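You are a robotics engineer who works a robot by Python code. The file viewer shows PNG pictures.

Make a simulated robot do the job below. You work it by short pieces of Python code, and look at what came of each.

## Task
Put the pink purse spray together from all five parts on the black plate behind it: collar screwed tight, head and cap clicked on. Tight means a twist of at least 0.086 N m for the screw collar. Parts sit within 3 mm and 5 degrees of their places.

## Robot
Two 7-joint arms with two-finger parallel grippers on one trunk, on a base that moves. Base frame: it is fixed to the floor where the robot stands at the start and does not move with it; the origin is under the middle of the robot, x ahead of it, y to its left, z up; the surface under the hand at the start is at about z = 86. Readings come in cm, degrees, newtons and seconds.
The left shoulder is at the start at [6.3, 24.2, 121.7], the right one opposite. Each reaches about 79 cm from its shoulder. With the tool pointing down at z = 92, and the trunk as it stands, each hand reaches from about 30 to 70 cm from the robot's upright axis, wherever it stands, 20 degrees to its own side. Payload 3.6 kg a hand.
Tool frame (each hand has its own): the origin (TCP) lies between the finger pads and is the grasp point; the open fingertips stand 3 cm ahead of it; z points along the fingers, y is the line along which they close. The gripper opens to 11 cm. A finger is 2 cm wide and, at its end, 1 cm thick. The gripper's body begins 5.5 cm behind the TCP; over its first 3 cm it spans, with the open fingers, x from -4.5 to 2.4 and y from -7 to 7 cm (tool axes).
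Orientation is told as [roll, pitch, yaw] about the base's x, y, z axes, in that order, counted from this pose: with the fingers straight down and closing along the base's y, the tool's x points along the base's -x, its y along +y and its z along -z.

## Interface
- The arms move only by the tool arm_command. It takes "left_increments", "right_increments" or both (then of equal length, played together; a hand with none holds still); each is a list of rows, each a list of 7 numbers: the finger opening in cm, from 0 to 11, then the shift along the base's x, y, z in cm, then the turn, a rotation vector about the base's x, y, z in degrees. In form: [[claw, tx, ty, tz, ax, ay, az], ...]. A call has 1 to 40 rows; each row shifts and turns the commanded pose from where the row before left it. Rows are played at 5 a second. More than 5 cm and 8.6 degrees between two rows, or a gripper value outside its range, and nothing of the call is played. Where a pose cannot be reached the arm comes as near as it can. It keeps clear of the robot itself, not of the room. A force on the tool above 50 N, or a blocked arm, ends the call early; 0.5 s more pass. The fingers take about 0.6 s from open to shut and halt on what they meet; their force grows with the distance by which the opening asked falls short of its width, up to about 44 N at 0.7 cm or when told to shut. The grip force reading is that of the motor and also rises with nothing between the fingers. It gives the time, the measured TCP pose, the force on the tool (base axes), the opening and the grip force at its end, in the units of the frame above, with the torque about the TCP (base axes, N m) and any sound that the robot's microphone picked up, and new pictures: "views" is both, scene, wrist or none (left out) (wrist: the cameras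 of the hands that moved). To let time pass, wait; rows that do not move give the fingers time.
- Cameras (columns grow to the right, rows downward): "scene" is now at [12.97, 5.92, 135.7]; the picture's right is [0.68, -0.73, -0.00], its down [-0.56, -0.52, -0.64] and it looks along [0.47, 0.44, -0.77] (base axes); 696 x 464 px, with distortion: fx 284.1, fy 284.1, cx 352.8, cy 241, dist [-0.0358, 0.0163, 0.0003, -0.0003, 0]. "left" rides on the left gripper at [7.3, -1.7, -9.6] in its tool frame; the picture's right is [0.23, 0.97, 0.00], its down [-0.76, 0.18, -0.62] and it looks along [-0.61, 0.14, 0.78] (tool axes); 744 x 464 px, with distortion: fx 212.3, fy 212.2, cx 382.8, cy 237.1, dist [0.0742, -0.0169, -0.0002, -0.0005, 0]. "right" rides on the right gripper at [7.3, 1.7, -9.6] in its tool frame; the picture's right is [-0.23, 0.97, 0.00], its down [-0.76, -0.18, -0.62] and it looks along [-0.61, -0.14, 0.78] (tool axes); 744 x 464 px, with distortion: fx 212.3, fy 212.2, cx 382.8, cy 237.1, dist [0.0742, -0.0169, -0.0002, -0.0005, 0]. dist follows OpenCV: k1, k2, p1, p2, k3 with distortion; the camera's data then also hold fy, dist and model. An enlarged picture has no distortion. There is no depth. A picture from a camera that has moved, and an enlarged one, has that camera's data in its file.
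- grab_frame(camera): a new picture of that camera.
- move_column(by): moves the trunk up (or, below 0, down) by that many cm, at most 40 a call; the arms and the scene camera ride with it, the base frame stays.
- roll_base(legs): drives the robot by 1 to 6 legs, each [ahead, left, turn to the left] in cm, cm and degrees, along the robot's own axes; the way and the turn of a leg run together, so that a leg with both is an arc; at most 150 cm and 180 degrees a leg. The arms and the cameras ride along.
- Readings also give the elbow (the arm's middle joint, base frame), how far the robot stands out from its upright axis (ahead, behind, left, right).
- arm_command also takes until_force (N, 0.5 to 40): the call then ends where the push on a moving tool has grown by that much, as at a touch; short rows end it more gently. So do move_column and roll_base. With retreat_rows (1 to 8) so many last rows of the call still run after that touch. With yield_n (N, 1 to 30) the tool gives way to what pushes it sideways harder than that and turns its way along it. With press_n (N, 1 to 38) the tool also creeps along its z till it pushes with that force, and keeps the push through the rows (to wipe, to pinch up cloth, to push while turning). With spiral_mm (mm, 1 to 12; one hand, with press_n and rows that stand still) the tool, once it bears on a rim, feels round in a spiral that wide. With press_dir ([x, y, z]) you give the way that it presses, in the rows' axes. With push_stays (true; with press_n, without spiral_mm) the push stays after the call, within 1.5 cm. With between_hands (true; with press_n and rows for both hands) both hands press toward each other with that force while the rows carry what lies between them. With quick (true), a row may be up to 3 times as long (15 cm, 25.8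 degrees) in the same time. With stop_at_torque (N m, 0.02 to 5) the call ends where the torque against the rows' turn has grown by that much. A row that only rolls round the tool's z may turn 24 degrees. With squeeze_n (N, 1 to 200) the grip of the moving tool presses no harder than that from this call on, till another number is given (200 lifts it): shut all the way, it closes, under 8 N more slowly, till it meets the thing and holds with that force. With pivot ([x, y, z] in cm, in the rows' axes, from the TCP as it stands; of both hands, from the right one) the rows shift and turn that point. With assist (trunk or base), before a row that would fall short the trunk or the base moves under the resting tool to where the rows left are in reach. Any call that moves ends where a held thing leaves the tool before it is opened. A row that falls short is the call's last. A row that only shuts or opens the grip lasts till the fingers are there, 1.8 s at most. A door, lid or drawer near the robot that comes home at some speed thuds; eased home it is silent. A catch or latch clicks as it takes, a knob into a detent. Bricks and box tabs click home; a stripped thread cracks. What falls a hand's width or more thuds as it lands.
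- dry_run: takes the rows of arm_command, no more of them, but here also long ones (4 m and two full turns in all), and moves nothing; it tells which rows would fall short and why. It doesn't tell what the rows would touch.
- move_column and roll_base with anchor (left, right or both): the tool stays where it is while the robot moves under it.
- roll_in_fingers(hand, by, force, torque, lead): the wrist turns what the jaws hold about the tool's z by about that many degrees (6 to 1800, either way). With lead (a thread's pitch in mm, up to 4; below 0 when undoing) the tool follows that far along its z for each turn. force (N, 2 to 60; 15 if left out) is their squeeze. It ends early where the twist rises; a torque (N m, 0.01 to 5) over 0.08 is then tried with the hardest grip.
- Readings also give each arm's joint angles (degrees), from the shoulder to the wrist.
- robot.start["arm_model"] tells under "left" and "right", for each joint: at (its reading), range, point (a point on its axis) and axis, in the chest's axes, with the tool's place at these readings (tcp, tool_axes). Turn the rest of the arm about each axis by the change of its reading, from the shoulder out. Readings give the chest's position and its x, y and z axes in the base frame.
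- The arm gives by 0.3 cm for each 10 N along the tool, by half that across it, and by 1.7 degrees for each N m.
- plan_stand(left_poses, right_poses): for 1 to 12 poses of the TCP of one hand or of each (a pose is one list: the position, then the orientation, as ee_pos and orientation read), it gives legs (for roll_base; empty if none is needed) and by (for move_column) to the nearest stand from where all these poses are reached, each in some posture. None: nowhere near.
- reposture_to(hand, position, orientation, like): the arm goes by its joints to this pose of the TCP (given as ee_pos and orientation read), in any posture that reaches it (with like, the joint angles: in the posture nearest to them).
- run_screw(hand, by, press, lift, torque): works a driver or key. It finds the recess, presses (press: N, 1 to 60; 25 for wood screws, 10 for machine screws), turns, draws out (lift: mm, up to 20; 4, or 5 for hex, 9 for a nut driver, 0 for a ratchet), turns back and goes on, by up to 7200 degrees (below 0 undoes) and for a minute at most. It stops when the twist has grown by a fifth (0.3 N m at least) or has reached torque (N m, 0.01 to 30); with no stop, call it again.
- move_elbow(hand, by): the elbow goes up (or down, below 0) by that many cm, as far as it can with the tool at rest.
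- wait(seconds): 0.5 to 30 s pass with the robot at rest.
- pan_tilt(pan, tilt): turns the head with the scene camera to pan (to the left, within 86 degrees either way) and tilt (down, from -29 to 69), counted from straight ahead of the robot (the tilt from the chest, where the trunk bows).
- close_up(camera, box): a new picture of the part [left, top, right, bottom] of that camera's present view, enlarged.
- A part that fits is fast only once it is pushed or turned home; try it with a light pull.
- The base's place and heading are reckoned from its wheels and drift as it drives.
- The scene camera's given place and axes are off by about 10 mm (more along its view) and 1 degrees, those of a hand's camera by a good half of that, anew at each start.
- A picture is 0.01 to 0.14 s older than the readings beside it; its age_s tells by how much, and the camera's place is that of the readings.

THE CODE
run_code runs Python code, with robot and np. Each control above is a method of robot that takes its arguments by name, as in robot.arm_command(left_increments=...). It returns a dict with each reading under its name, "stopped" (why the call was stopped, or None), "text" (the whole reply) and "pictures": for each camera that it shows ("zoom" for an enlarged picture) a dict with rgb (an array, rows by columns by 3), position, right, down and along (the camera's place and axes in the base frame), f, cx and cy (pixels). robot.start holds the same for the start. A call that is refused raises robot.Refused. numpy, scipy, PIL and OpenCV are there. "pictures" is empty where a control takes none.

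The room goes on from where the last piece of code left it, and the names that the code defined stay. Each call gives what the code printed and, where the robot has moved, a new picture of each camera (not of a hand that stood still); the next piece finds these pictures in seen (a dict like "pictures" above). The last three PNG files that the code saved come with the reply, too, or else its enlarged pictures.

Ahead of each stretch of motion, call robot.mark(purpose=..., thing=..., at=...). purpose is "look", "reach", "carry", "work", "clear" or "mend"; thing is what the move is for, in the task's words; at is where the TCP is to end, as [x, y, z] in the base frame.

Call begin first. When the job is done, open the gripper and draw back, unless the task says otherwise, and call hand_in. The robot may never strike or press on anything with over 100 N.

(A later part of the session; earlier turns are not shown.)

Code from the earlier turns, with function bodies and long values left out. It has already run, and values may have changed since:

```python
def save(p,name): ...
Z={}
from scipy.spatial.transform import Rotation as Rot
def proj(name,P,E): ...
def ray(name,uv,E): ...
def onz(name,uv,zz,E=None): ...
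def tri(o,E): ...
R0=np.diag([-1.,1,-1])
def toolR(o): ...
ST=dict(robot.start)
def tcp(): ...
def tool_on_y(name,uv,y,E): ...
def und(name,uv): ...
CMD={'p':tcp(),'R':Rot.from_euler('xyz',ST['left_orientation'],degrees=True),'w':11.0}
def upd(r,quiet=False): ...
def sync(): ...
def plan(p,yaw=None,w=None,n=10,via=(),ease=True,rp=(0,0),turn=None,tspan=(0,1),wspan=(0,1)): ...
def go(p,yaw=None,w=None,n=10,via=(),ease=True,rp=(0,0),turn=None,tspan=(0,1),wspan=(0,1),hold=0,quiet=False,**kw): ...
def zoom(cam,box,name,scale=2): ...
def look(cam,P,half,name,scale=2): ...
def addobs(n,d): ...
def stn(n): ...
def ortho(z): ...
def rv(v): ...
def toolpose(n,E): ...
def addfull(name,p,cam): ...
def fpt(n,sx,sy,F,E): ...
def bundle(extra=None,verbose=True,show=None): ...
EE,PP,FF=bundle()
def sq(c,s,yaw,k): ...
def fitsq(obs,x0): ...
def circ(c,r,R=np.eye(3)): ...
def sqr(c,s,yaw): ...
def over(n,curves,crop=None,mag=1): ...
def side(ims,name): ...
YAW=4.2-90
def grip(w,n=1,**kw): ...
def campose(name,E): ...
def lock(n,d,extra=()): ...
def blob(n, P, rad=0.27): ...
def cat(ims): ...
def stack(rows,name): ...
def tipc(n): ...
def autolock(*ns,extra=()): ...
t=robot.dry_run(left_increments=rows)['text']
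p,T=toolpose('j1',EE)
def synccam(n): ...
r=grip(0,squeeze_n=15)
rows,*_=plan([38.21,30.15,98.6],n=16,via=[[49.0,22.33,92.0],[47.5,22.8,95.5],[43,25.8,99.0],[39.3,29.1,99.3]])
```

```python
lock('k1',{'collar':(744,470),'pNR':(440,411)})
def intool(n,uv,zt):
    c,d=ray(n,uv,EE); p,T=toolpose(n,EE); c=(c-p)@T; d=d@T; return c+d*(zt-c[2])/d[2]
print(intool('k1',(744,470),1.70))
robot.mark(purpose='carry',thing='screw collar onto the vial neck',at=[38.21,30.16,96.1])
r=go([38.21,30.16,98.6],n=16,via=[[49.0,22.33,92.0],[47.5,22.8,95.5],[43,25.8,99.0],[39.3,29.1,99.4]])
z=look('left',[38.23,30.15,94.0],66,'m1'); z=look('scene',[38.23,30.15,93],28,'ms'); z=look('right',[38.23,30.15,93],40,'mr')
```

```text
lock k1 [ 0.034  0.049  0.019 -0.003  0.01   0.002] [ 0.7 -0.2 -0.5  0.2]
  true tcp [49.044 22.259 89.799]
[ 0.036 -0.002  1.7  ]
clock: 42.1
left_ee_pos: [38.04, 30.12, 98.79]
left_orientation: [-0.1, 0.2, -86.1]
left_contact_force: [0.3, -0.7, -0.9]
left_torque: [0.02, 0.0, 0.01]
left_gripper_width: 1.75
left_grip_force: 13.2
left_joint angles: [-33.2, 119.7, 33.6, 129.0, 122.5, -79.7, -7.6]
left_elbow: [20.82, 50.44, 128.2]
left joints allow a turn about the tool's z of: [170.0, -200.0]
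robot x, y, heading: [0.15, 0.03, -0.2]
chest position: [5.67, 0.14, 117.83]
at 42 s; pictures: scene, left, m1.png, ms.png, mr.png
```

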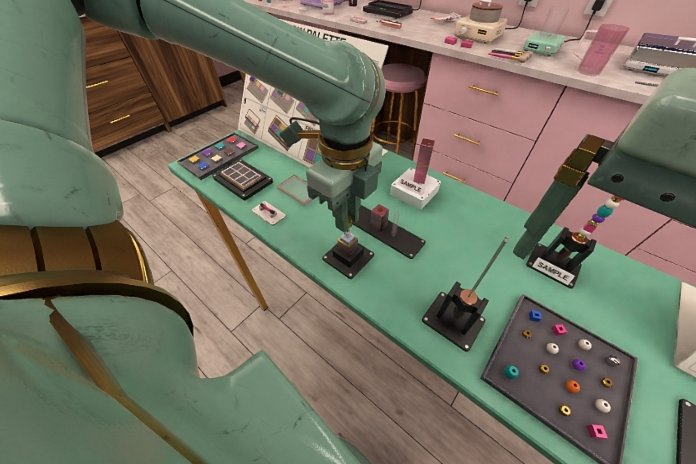

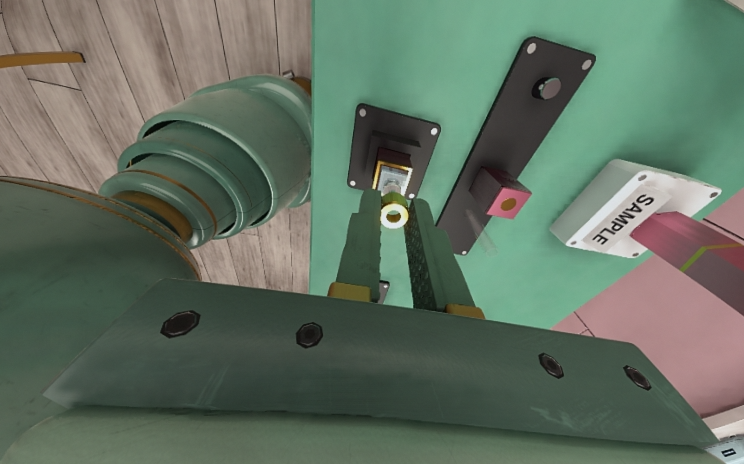

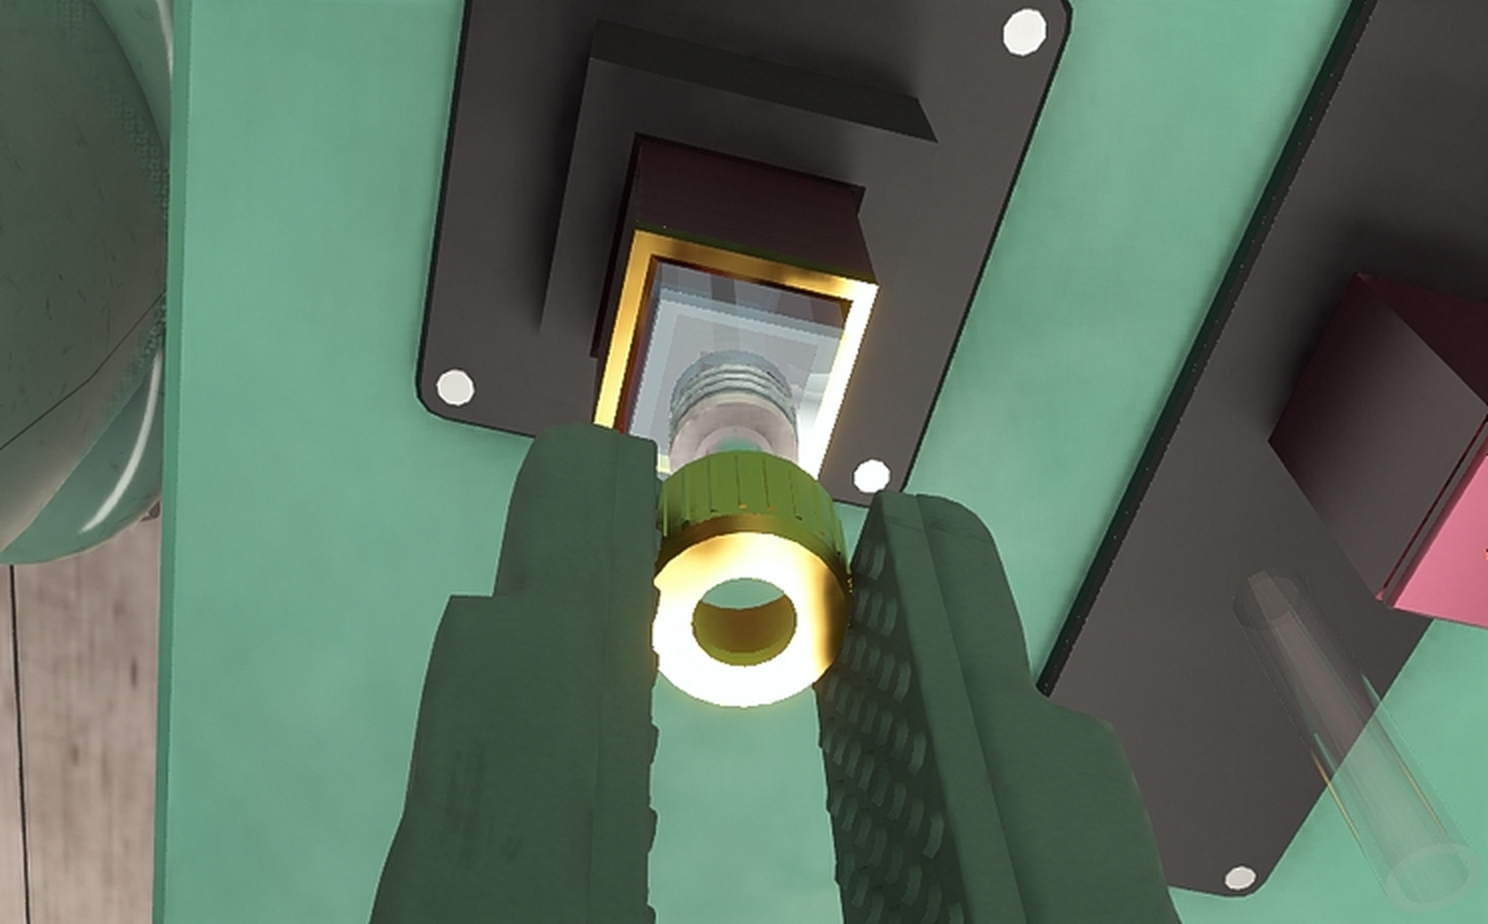

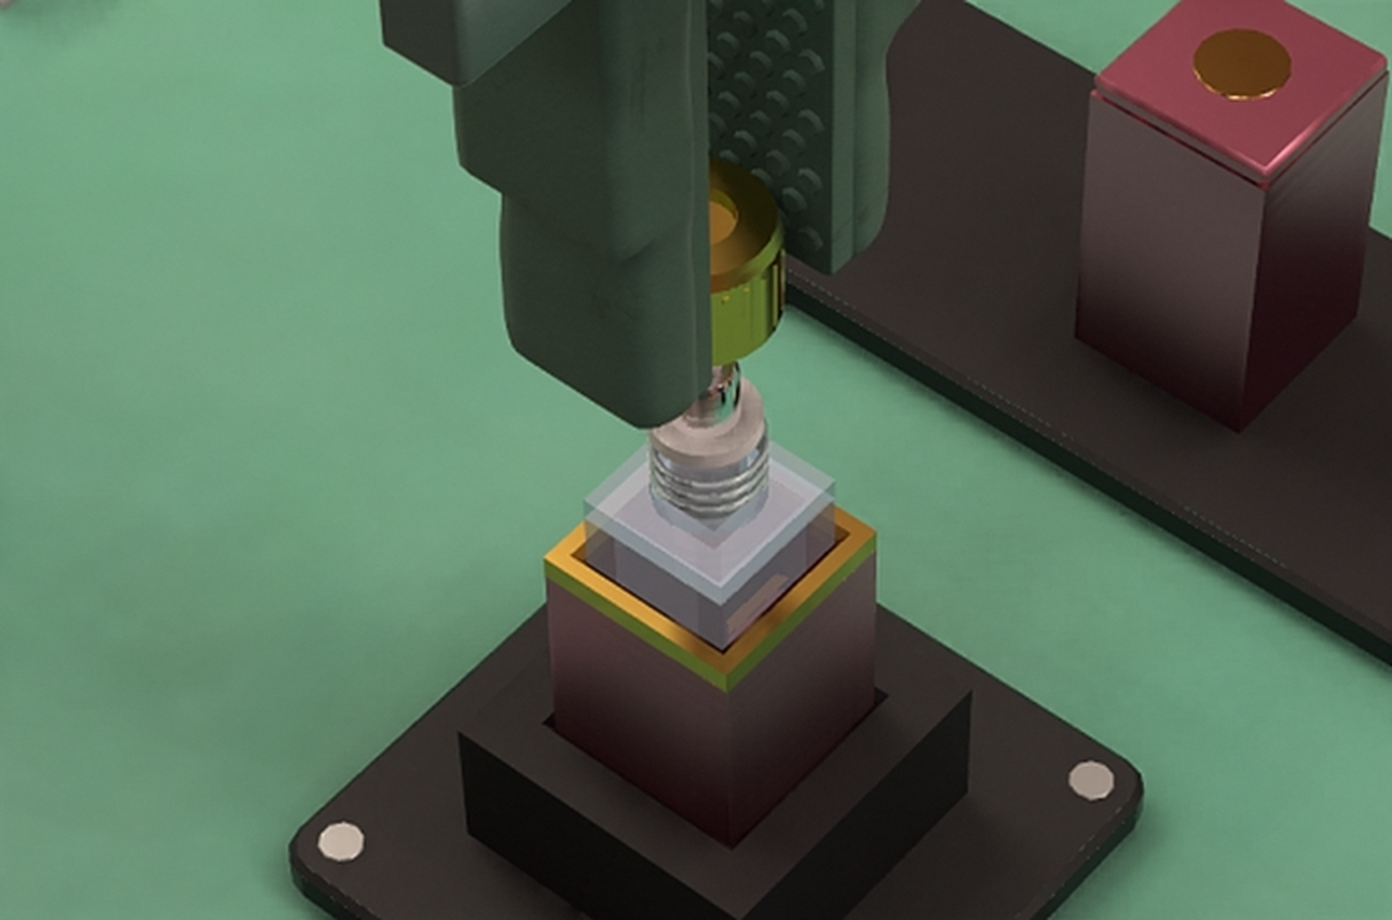

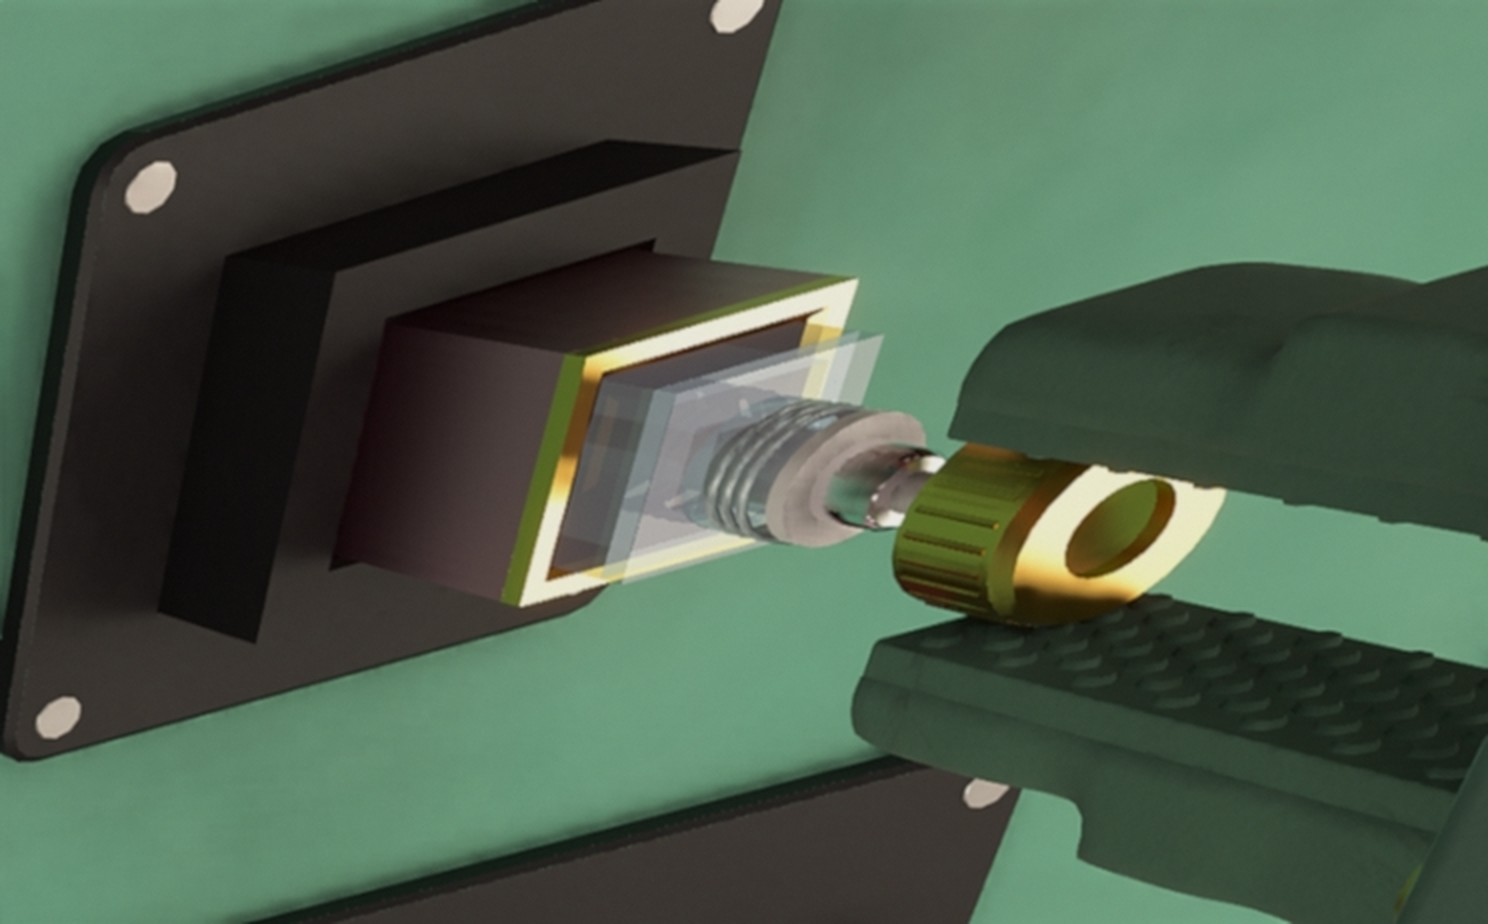

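```python
autolock('m1'); autolock('ms',extra=[('ms','kdisc',(1242,64))]); autolock('mr',extra=[('mr','hNL',(737,10))])
v2=fitsq([('m1','NL',(658,300)),('m1','FL',(849,341)),('ms','NL',(583,499)),('ms','FR',(836,483)),('mr','NL',(884,334)),('mr','FR',(622,583))],[38.2,30.1,92.6,1.93,4])
print('collar top',tri({'m1':(744,622),'mr':(1120,528)},EE), intool('m1',(744,622),1.70))
p,T=toolpose('m1',EE); print(p+T@intool('m1',(744,622),1.70), Rot.from_matrix(T@R0.T).as_euler('xyz',degrees=True))
ax=[38.2,30.17]
cv=[circ([*ax,93.95],.63),circ([*ax,93.8],.63),circ([*ax,93.5],.66),circ([*ax,93.3],.66),circ([*ax,93.1],.66),circ([*ax,94.62],.34)]
side([over(n,cv,30,3) for n in ('ms','m1','mr')],'o4')
```

```text
[('m1', 'hNR'), ('m1', 'hFR'), ('m1', 'pFR')]
lock m1 [ 0.155  0.069 -0.098  0.055 -0.     0.146] [ 0.6  0.9 -0.4 -0.6  0.2 -0.5]
  true tcp [38.195 30.189 98.692]
[('ms', 'hNL'), ('ms', 'hFR')]
lock ms [ 0.    -0.002  0.031  0.002  0.     0.025] [ 0.4 -0.2 -0.4  0.   0.   0.2]
[('mr', 'hNR'), ('mr', 'hFR')]
lock mr [-0.091  0.087  0.014 -0.065  0.045 -0.157] [-0.1  2.3 -0.5 -0.1  0.4 -1.9]
[38.199 30.151 92.733  1.941  3.996] [ 0.2 -0.3 -2.4  0.4 -0.9  0.4 -1.4 -1.3  0.2  0.5 -0.7  0.4]
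collar top [38.17  30.233 96.993] [ 0.034 -0.005  1.7  ]
[38.184 30.23  96.992] [ -0.096   0.255 -85.953]
at 42 s; pictures: o4.png
```

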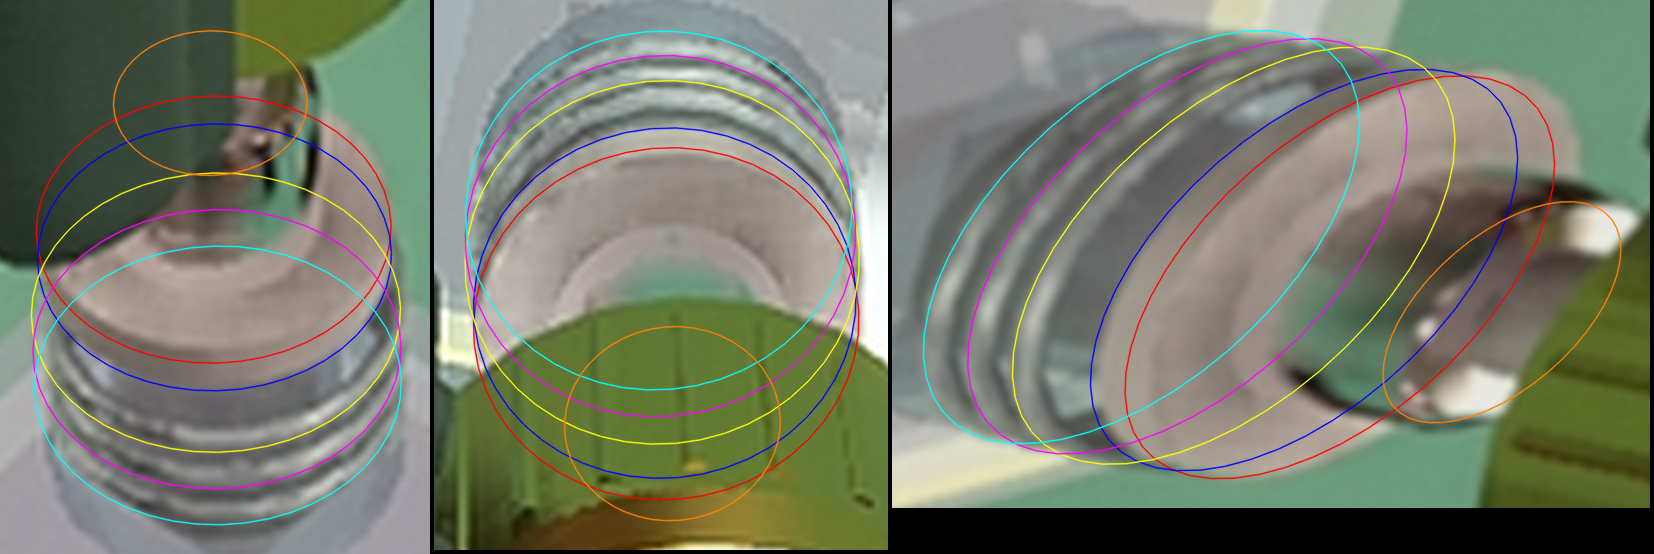

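```python
synccam('m1')
r=go([38.205,30.125,96.0],yaw=YAW,n=12,via=[[38.205,30.125,98.0]],tspan=(0,.4),until_force=6)
z=look('left',[38.23,30.15,92.0],66,'n1'); z=look('scene',[38.23,30.15,93],28,'ns'); z=look('right',[38.23,30.15,92],42,'nr')
autolock('n1'); autolock('ns'); autolock('nr')
```

```text
clock: 44.5
left_ee_pos: [38.18, 30.02, 96.99]
left_orientation: [0.1, -0.1, -85.8]
left_contact_force: [-0.5, -0.2, 0.4]
left_torque: [0.01, 0.0, 0.0]
left_gripper_width: 1.75
left_grip_force: 12.9
left_joint angles: [-36.2, 120.0, 33.2, 129.2, 118.4, -76.4, -7.4]
left_elbow: [21.21, 50.73, 127.76]
left joints allow a turn about the tool's z of: [170.0, -200.0]
robot x, y, heading: [0.15, 0.03, -0.2]
chest position: [5.66, 0.1, 117.82]
stopped in row 9 (left hand): the force on the tool changed by as much as was asked; the commanded pose now lies on the row's line, as far along as the tool got
STOPPED stopped in row 9 (left hand): the force on the tool changed by as much as was asked; the commanded pose now lies on the row's line, as far along as the tool got
[('n1', 'hNR'), ('n1', 'hFL')]
lock n1 [ 0.009 -0.038 -0.091 -0.005 -0.011 -0.005] [ 0.5 -0.4 -0.5  0.3]
  true tcp [38.189 29.982 96.899]
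[('ns', 'hNL'), ('ns', 'hFR')]
lock ns [ 0.001 -0.     0.019  0.002  0.001  0.009] [ 0.4 -0.1 -0.3  0.1]
[('nr', 'hNL'), ('nr', 'hNR'), ('nr', 'hFR')]
lock nr [-0.025  0.003  0.055 -0.034 -0.047 -0.015] [ 0.3  0.2 -0.5  0.3  0.2 -0.6]
at 44 s; pictures: scene, left, n1.png, ns.png, nr.png
```

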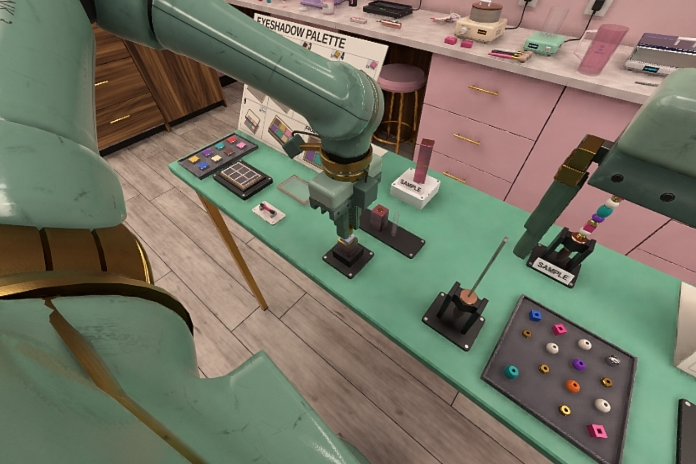

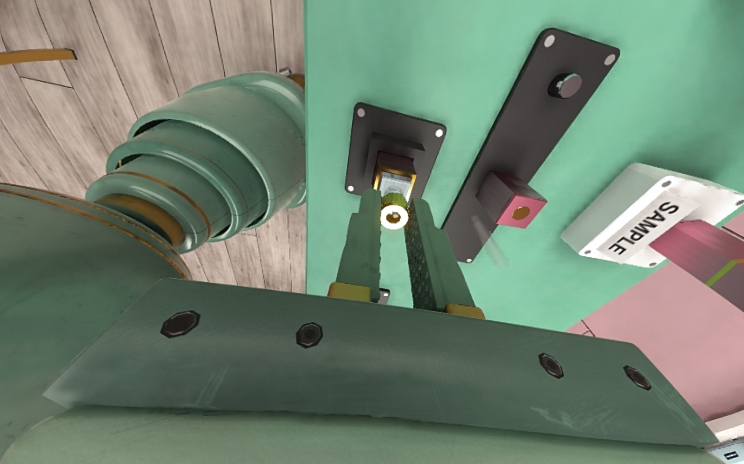

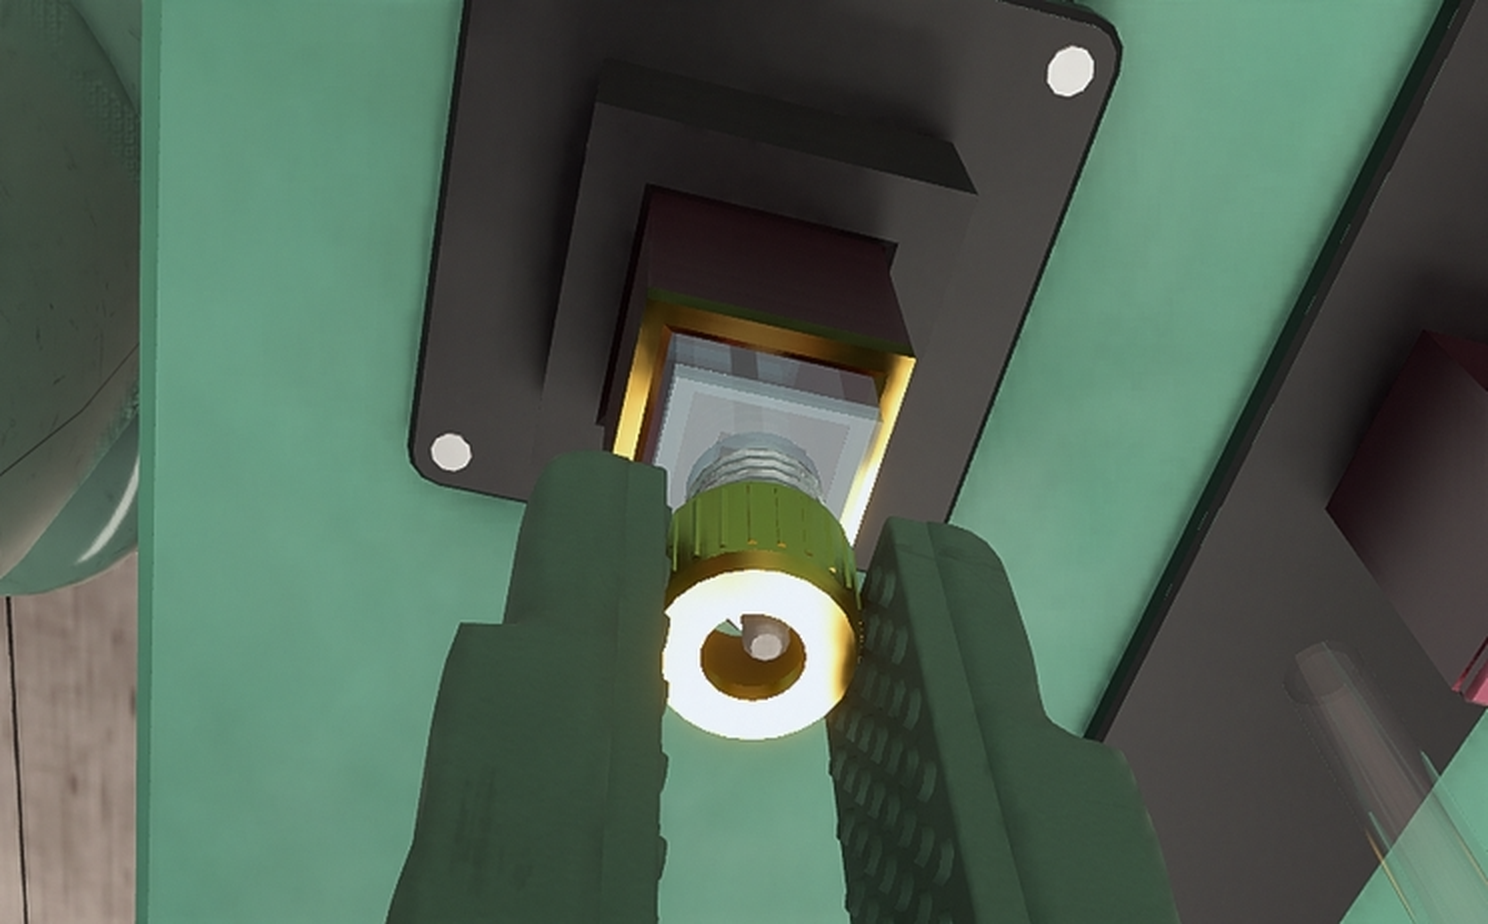

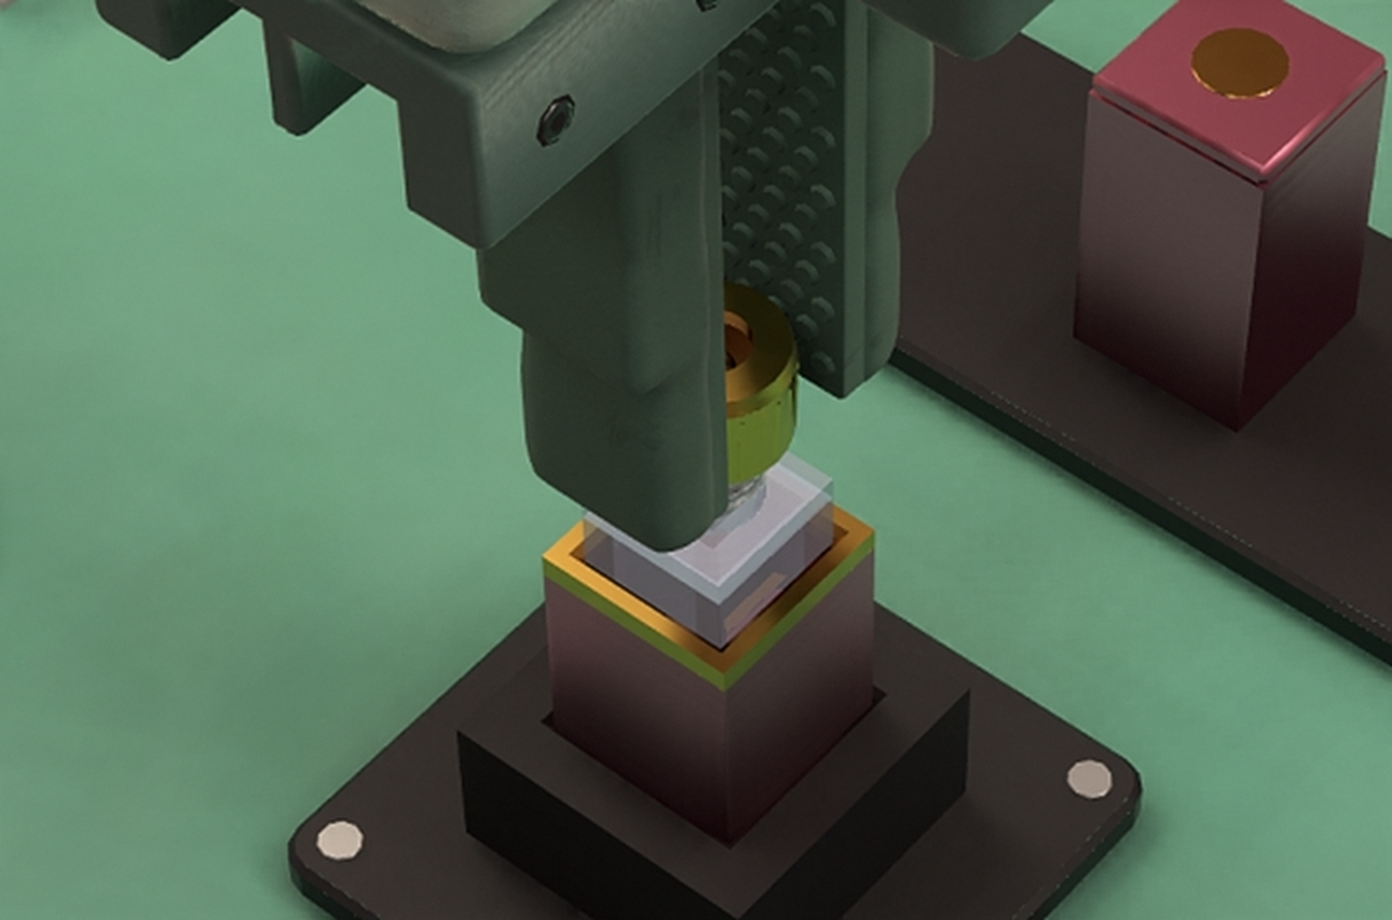

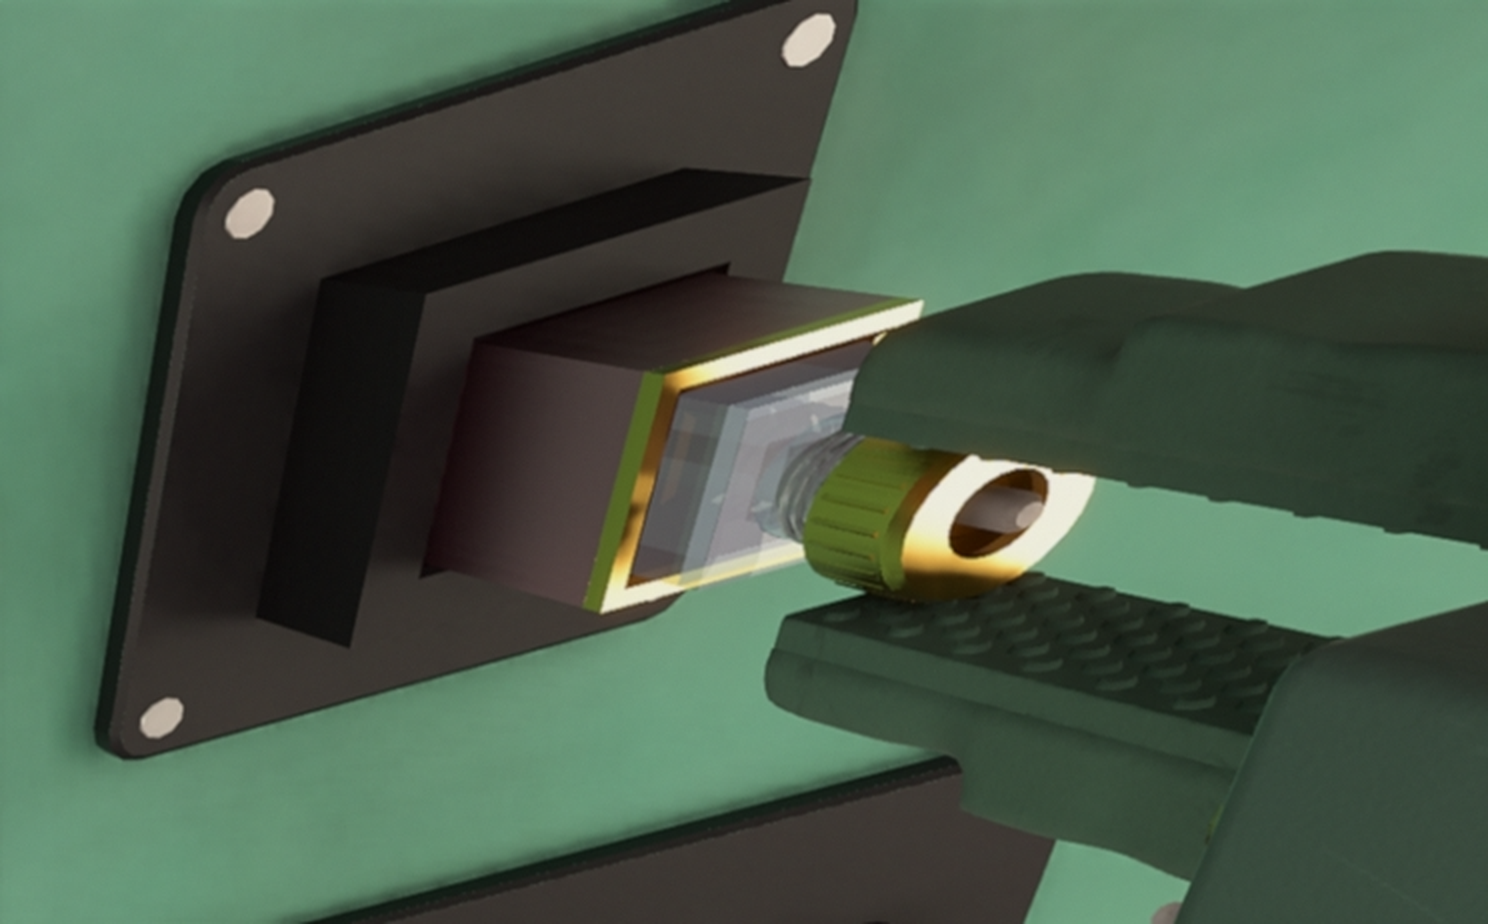

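```python
ct=tri({'n1':(753,657),'nr':(999,513)},EE); pt=tri({'n1':(763,646),'nr':(1029,514)},EE); print(ct,pt,intool('n1',(753,657),1.70))
p,T=toolpose('n1',EE); print(p+T@intool('n1',(753,657),1.70))
r=robot.grab_frame(camera='left'); print(r.keys()); print(r['pictures']['left']['position'],Z['n1']['position'])
```

```text
[38.179 29.985 95.264] [38.201 30.182 95.391] [-0.036  0.004  1.7  ]
[38.199 29.944 95.199]
dict_keys(['stopped', 'text', 'taken', 'pictures'])
[ 35.91  36.92 106.41] [ 35.91  36.92 106.41]
at 44 s; pictures: none, as the robot has not moved
```

```python
synccam('n1'); p=CMD['p'].copy(); print(p)
q=p+np.array([0.02,0.185,0.08])
r=go(q,yaw=YAW,n=3,quiet=True)
z=look('left',[38.23,30.15,92.0],66,'n1'); z=look('right',[38.23,30.15,92],42,'nr')
autolock('n1'); autolock('nr')
```

```text
[38.189 29.982 96.899]
[('n1', 'hNR'), ('n1', 'hFL')]
lock n1 [-0.046 -0.004  0.    -0.     0.016 -0.01 ] [-0.1 -0.1  0.   0. ]
  true tcp [38.204 30.246 96.98 ]
[('nr', 'hNR'), ('nr', 'hFR')]
lock nr [-0.017  0.004  0.056 -0.057 -0.043 -0.043] [-0.3  0.4  0.3 -0.4]
at 46 s; pictures: scene, n1.png, nr.png
```

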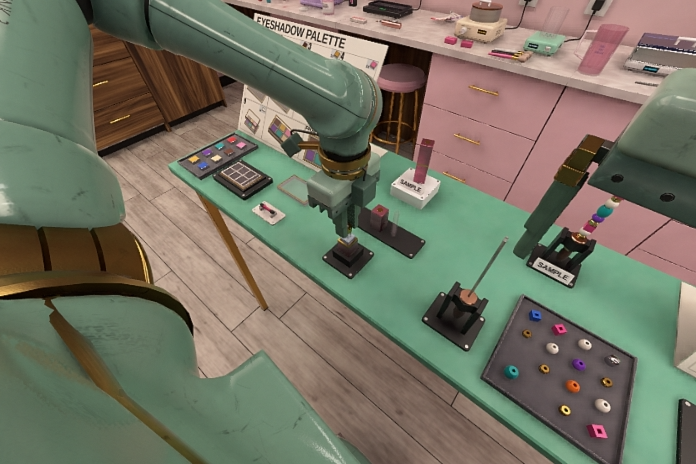

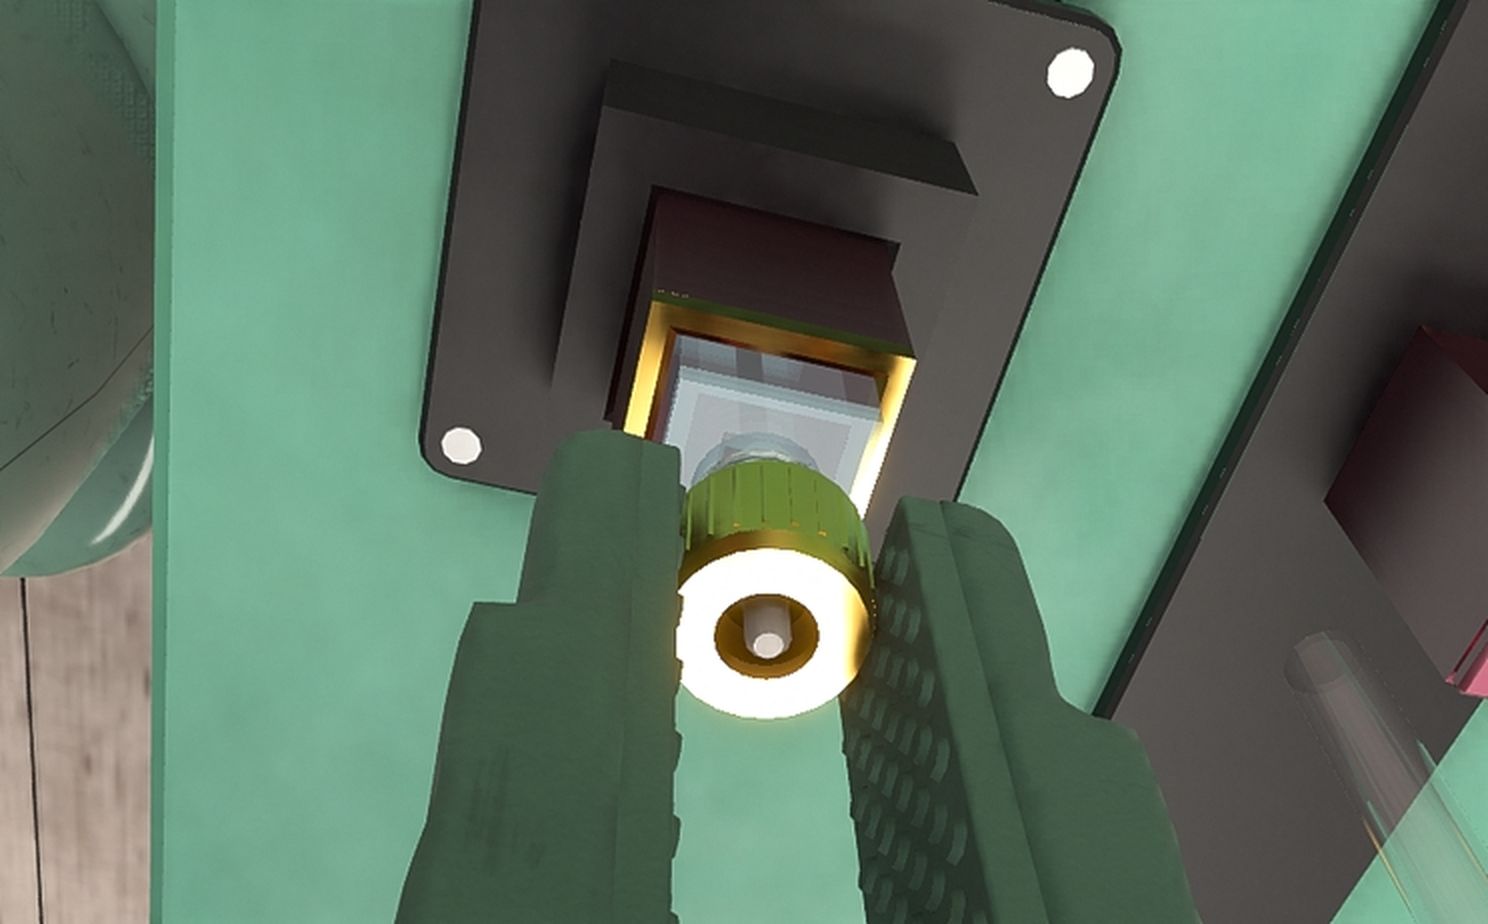

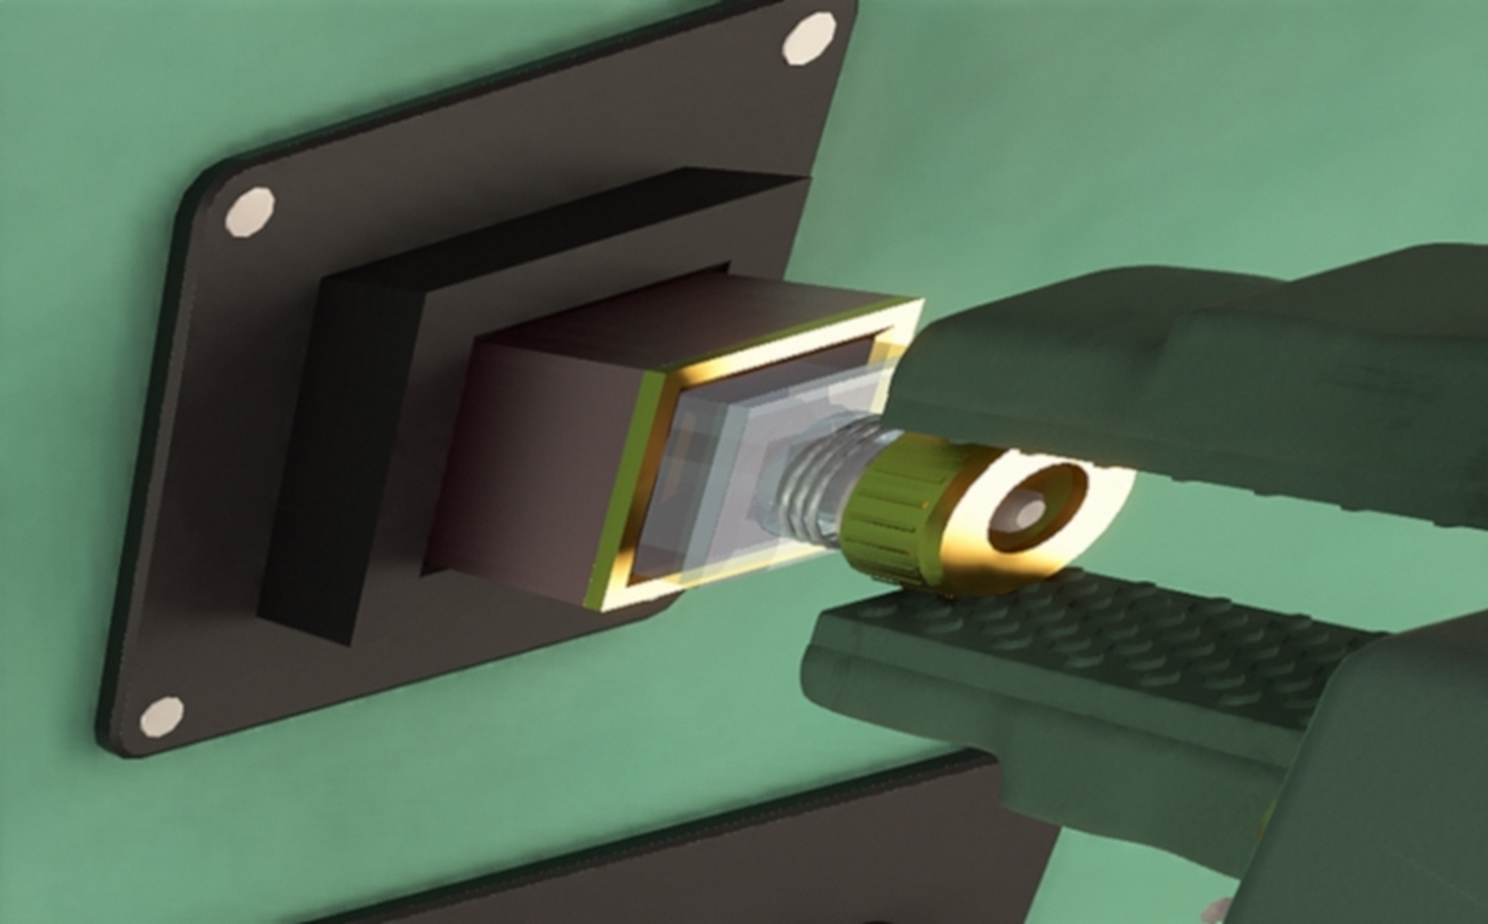

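```python
print(tri({'n1':(766,636),'nr':(1038,508)},EE),tri({'n1':(768,645),'nr':(1030,513)},EE))
r=go(CMD['p']+np.array([0,-0.01,-1.05]),n=9,ease=False,until_force=6)
z=look('left',[38.23,30.15,92.0],66,'n1'); z=look('scene',[38.23,30.15,93],28,'ns'); z=look('right',[38.23,30.15,92],42,'nr')
autolock('n1'); autolock('ns'); autolock('nr')
```

```text
[38.186 30.264 95.373] [38.222 30.194 95.384]
clock: 47.9
left_ee_pos: [38.13, 30.21, 96.42]
left_orientation: [0.2, -0.1, -85.9]
left_contact_force: [-0.5, -0.5, 0.8]
left_torque: [0.02, 0.02, -0.04]
left_gripper_width: 1.75
left_grip_force: 13.2
left_joint angles: [-36.8, 119.9, 32.8, 128.9, 117.4, -75.7, -7.8]
left_elbow: [21.22, 50.56, 127.72]
left joints allow a turn about the tool's z of: [170.0, -200.0]
robot x, y, heading: [0.15, 0.03, -0.2]
chest position: [5.66, 0.1, 117.83]
stopped in row 9 (left hand): the force on the tool changed by as much as was asked; the commanded pose now lies on the row's line, as far along as the tool got
STOPPED stopped in row 9 (left hand): the force on the tool changed by as much as was asked; the commanded pose now lies on the row's line, as far along as the tool got
[('n1', 'hNR'), ('n1', 'hFL')]
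lock n1 [ 0.108 -0.018 -0.035 -0.01  -0.033  0.043] [ 0.6  0.2 -0.3 -0.1]
  true tcp [38.238 30.192 96.385]
[('ns', 'hNL'), ('ns', 'hFR')]
lock ns [0.001 0.    0.022 0.001 0.001 0.013] [ 0.4 -0.2 -0.4  0.2]
[('nr', 'hNL'), ('nr', 'hNR'), ('nr', 'hFR')]
lock nr [-0.024  0.002  0.053 -0.039 -0.047 -0.014] [ 0.2  0.3 -0.6  0.2  0.3 -0.5]
at 48 s; pictures: scene, left, n1.png, ns.png, nr.png
```

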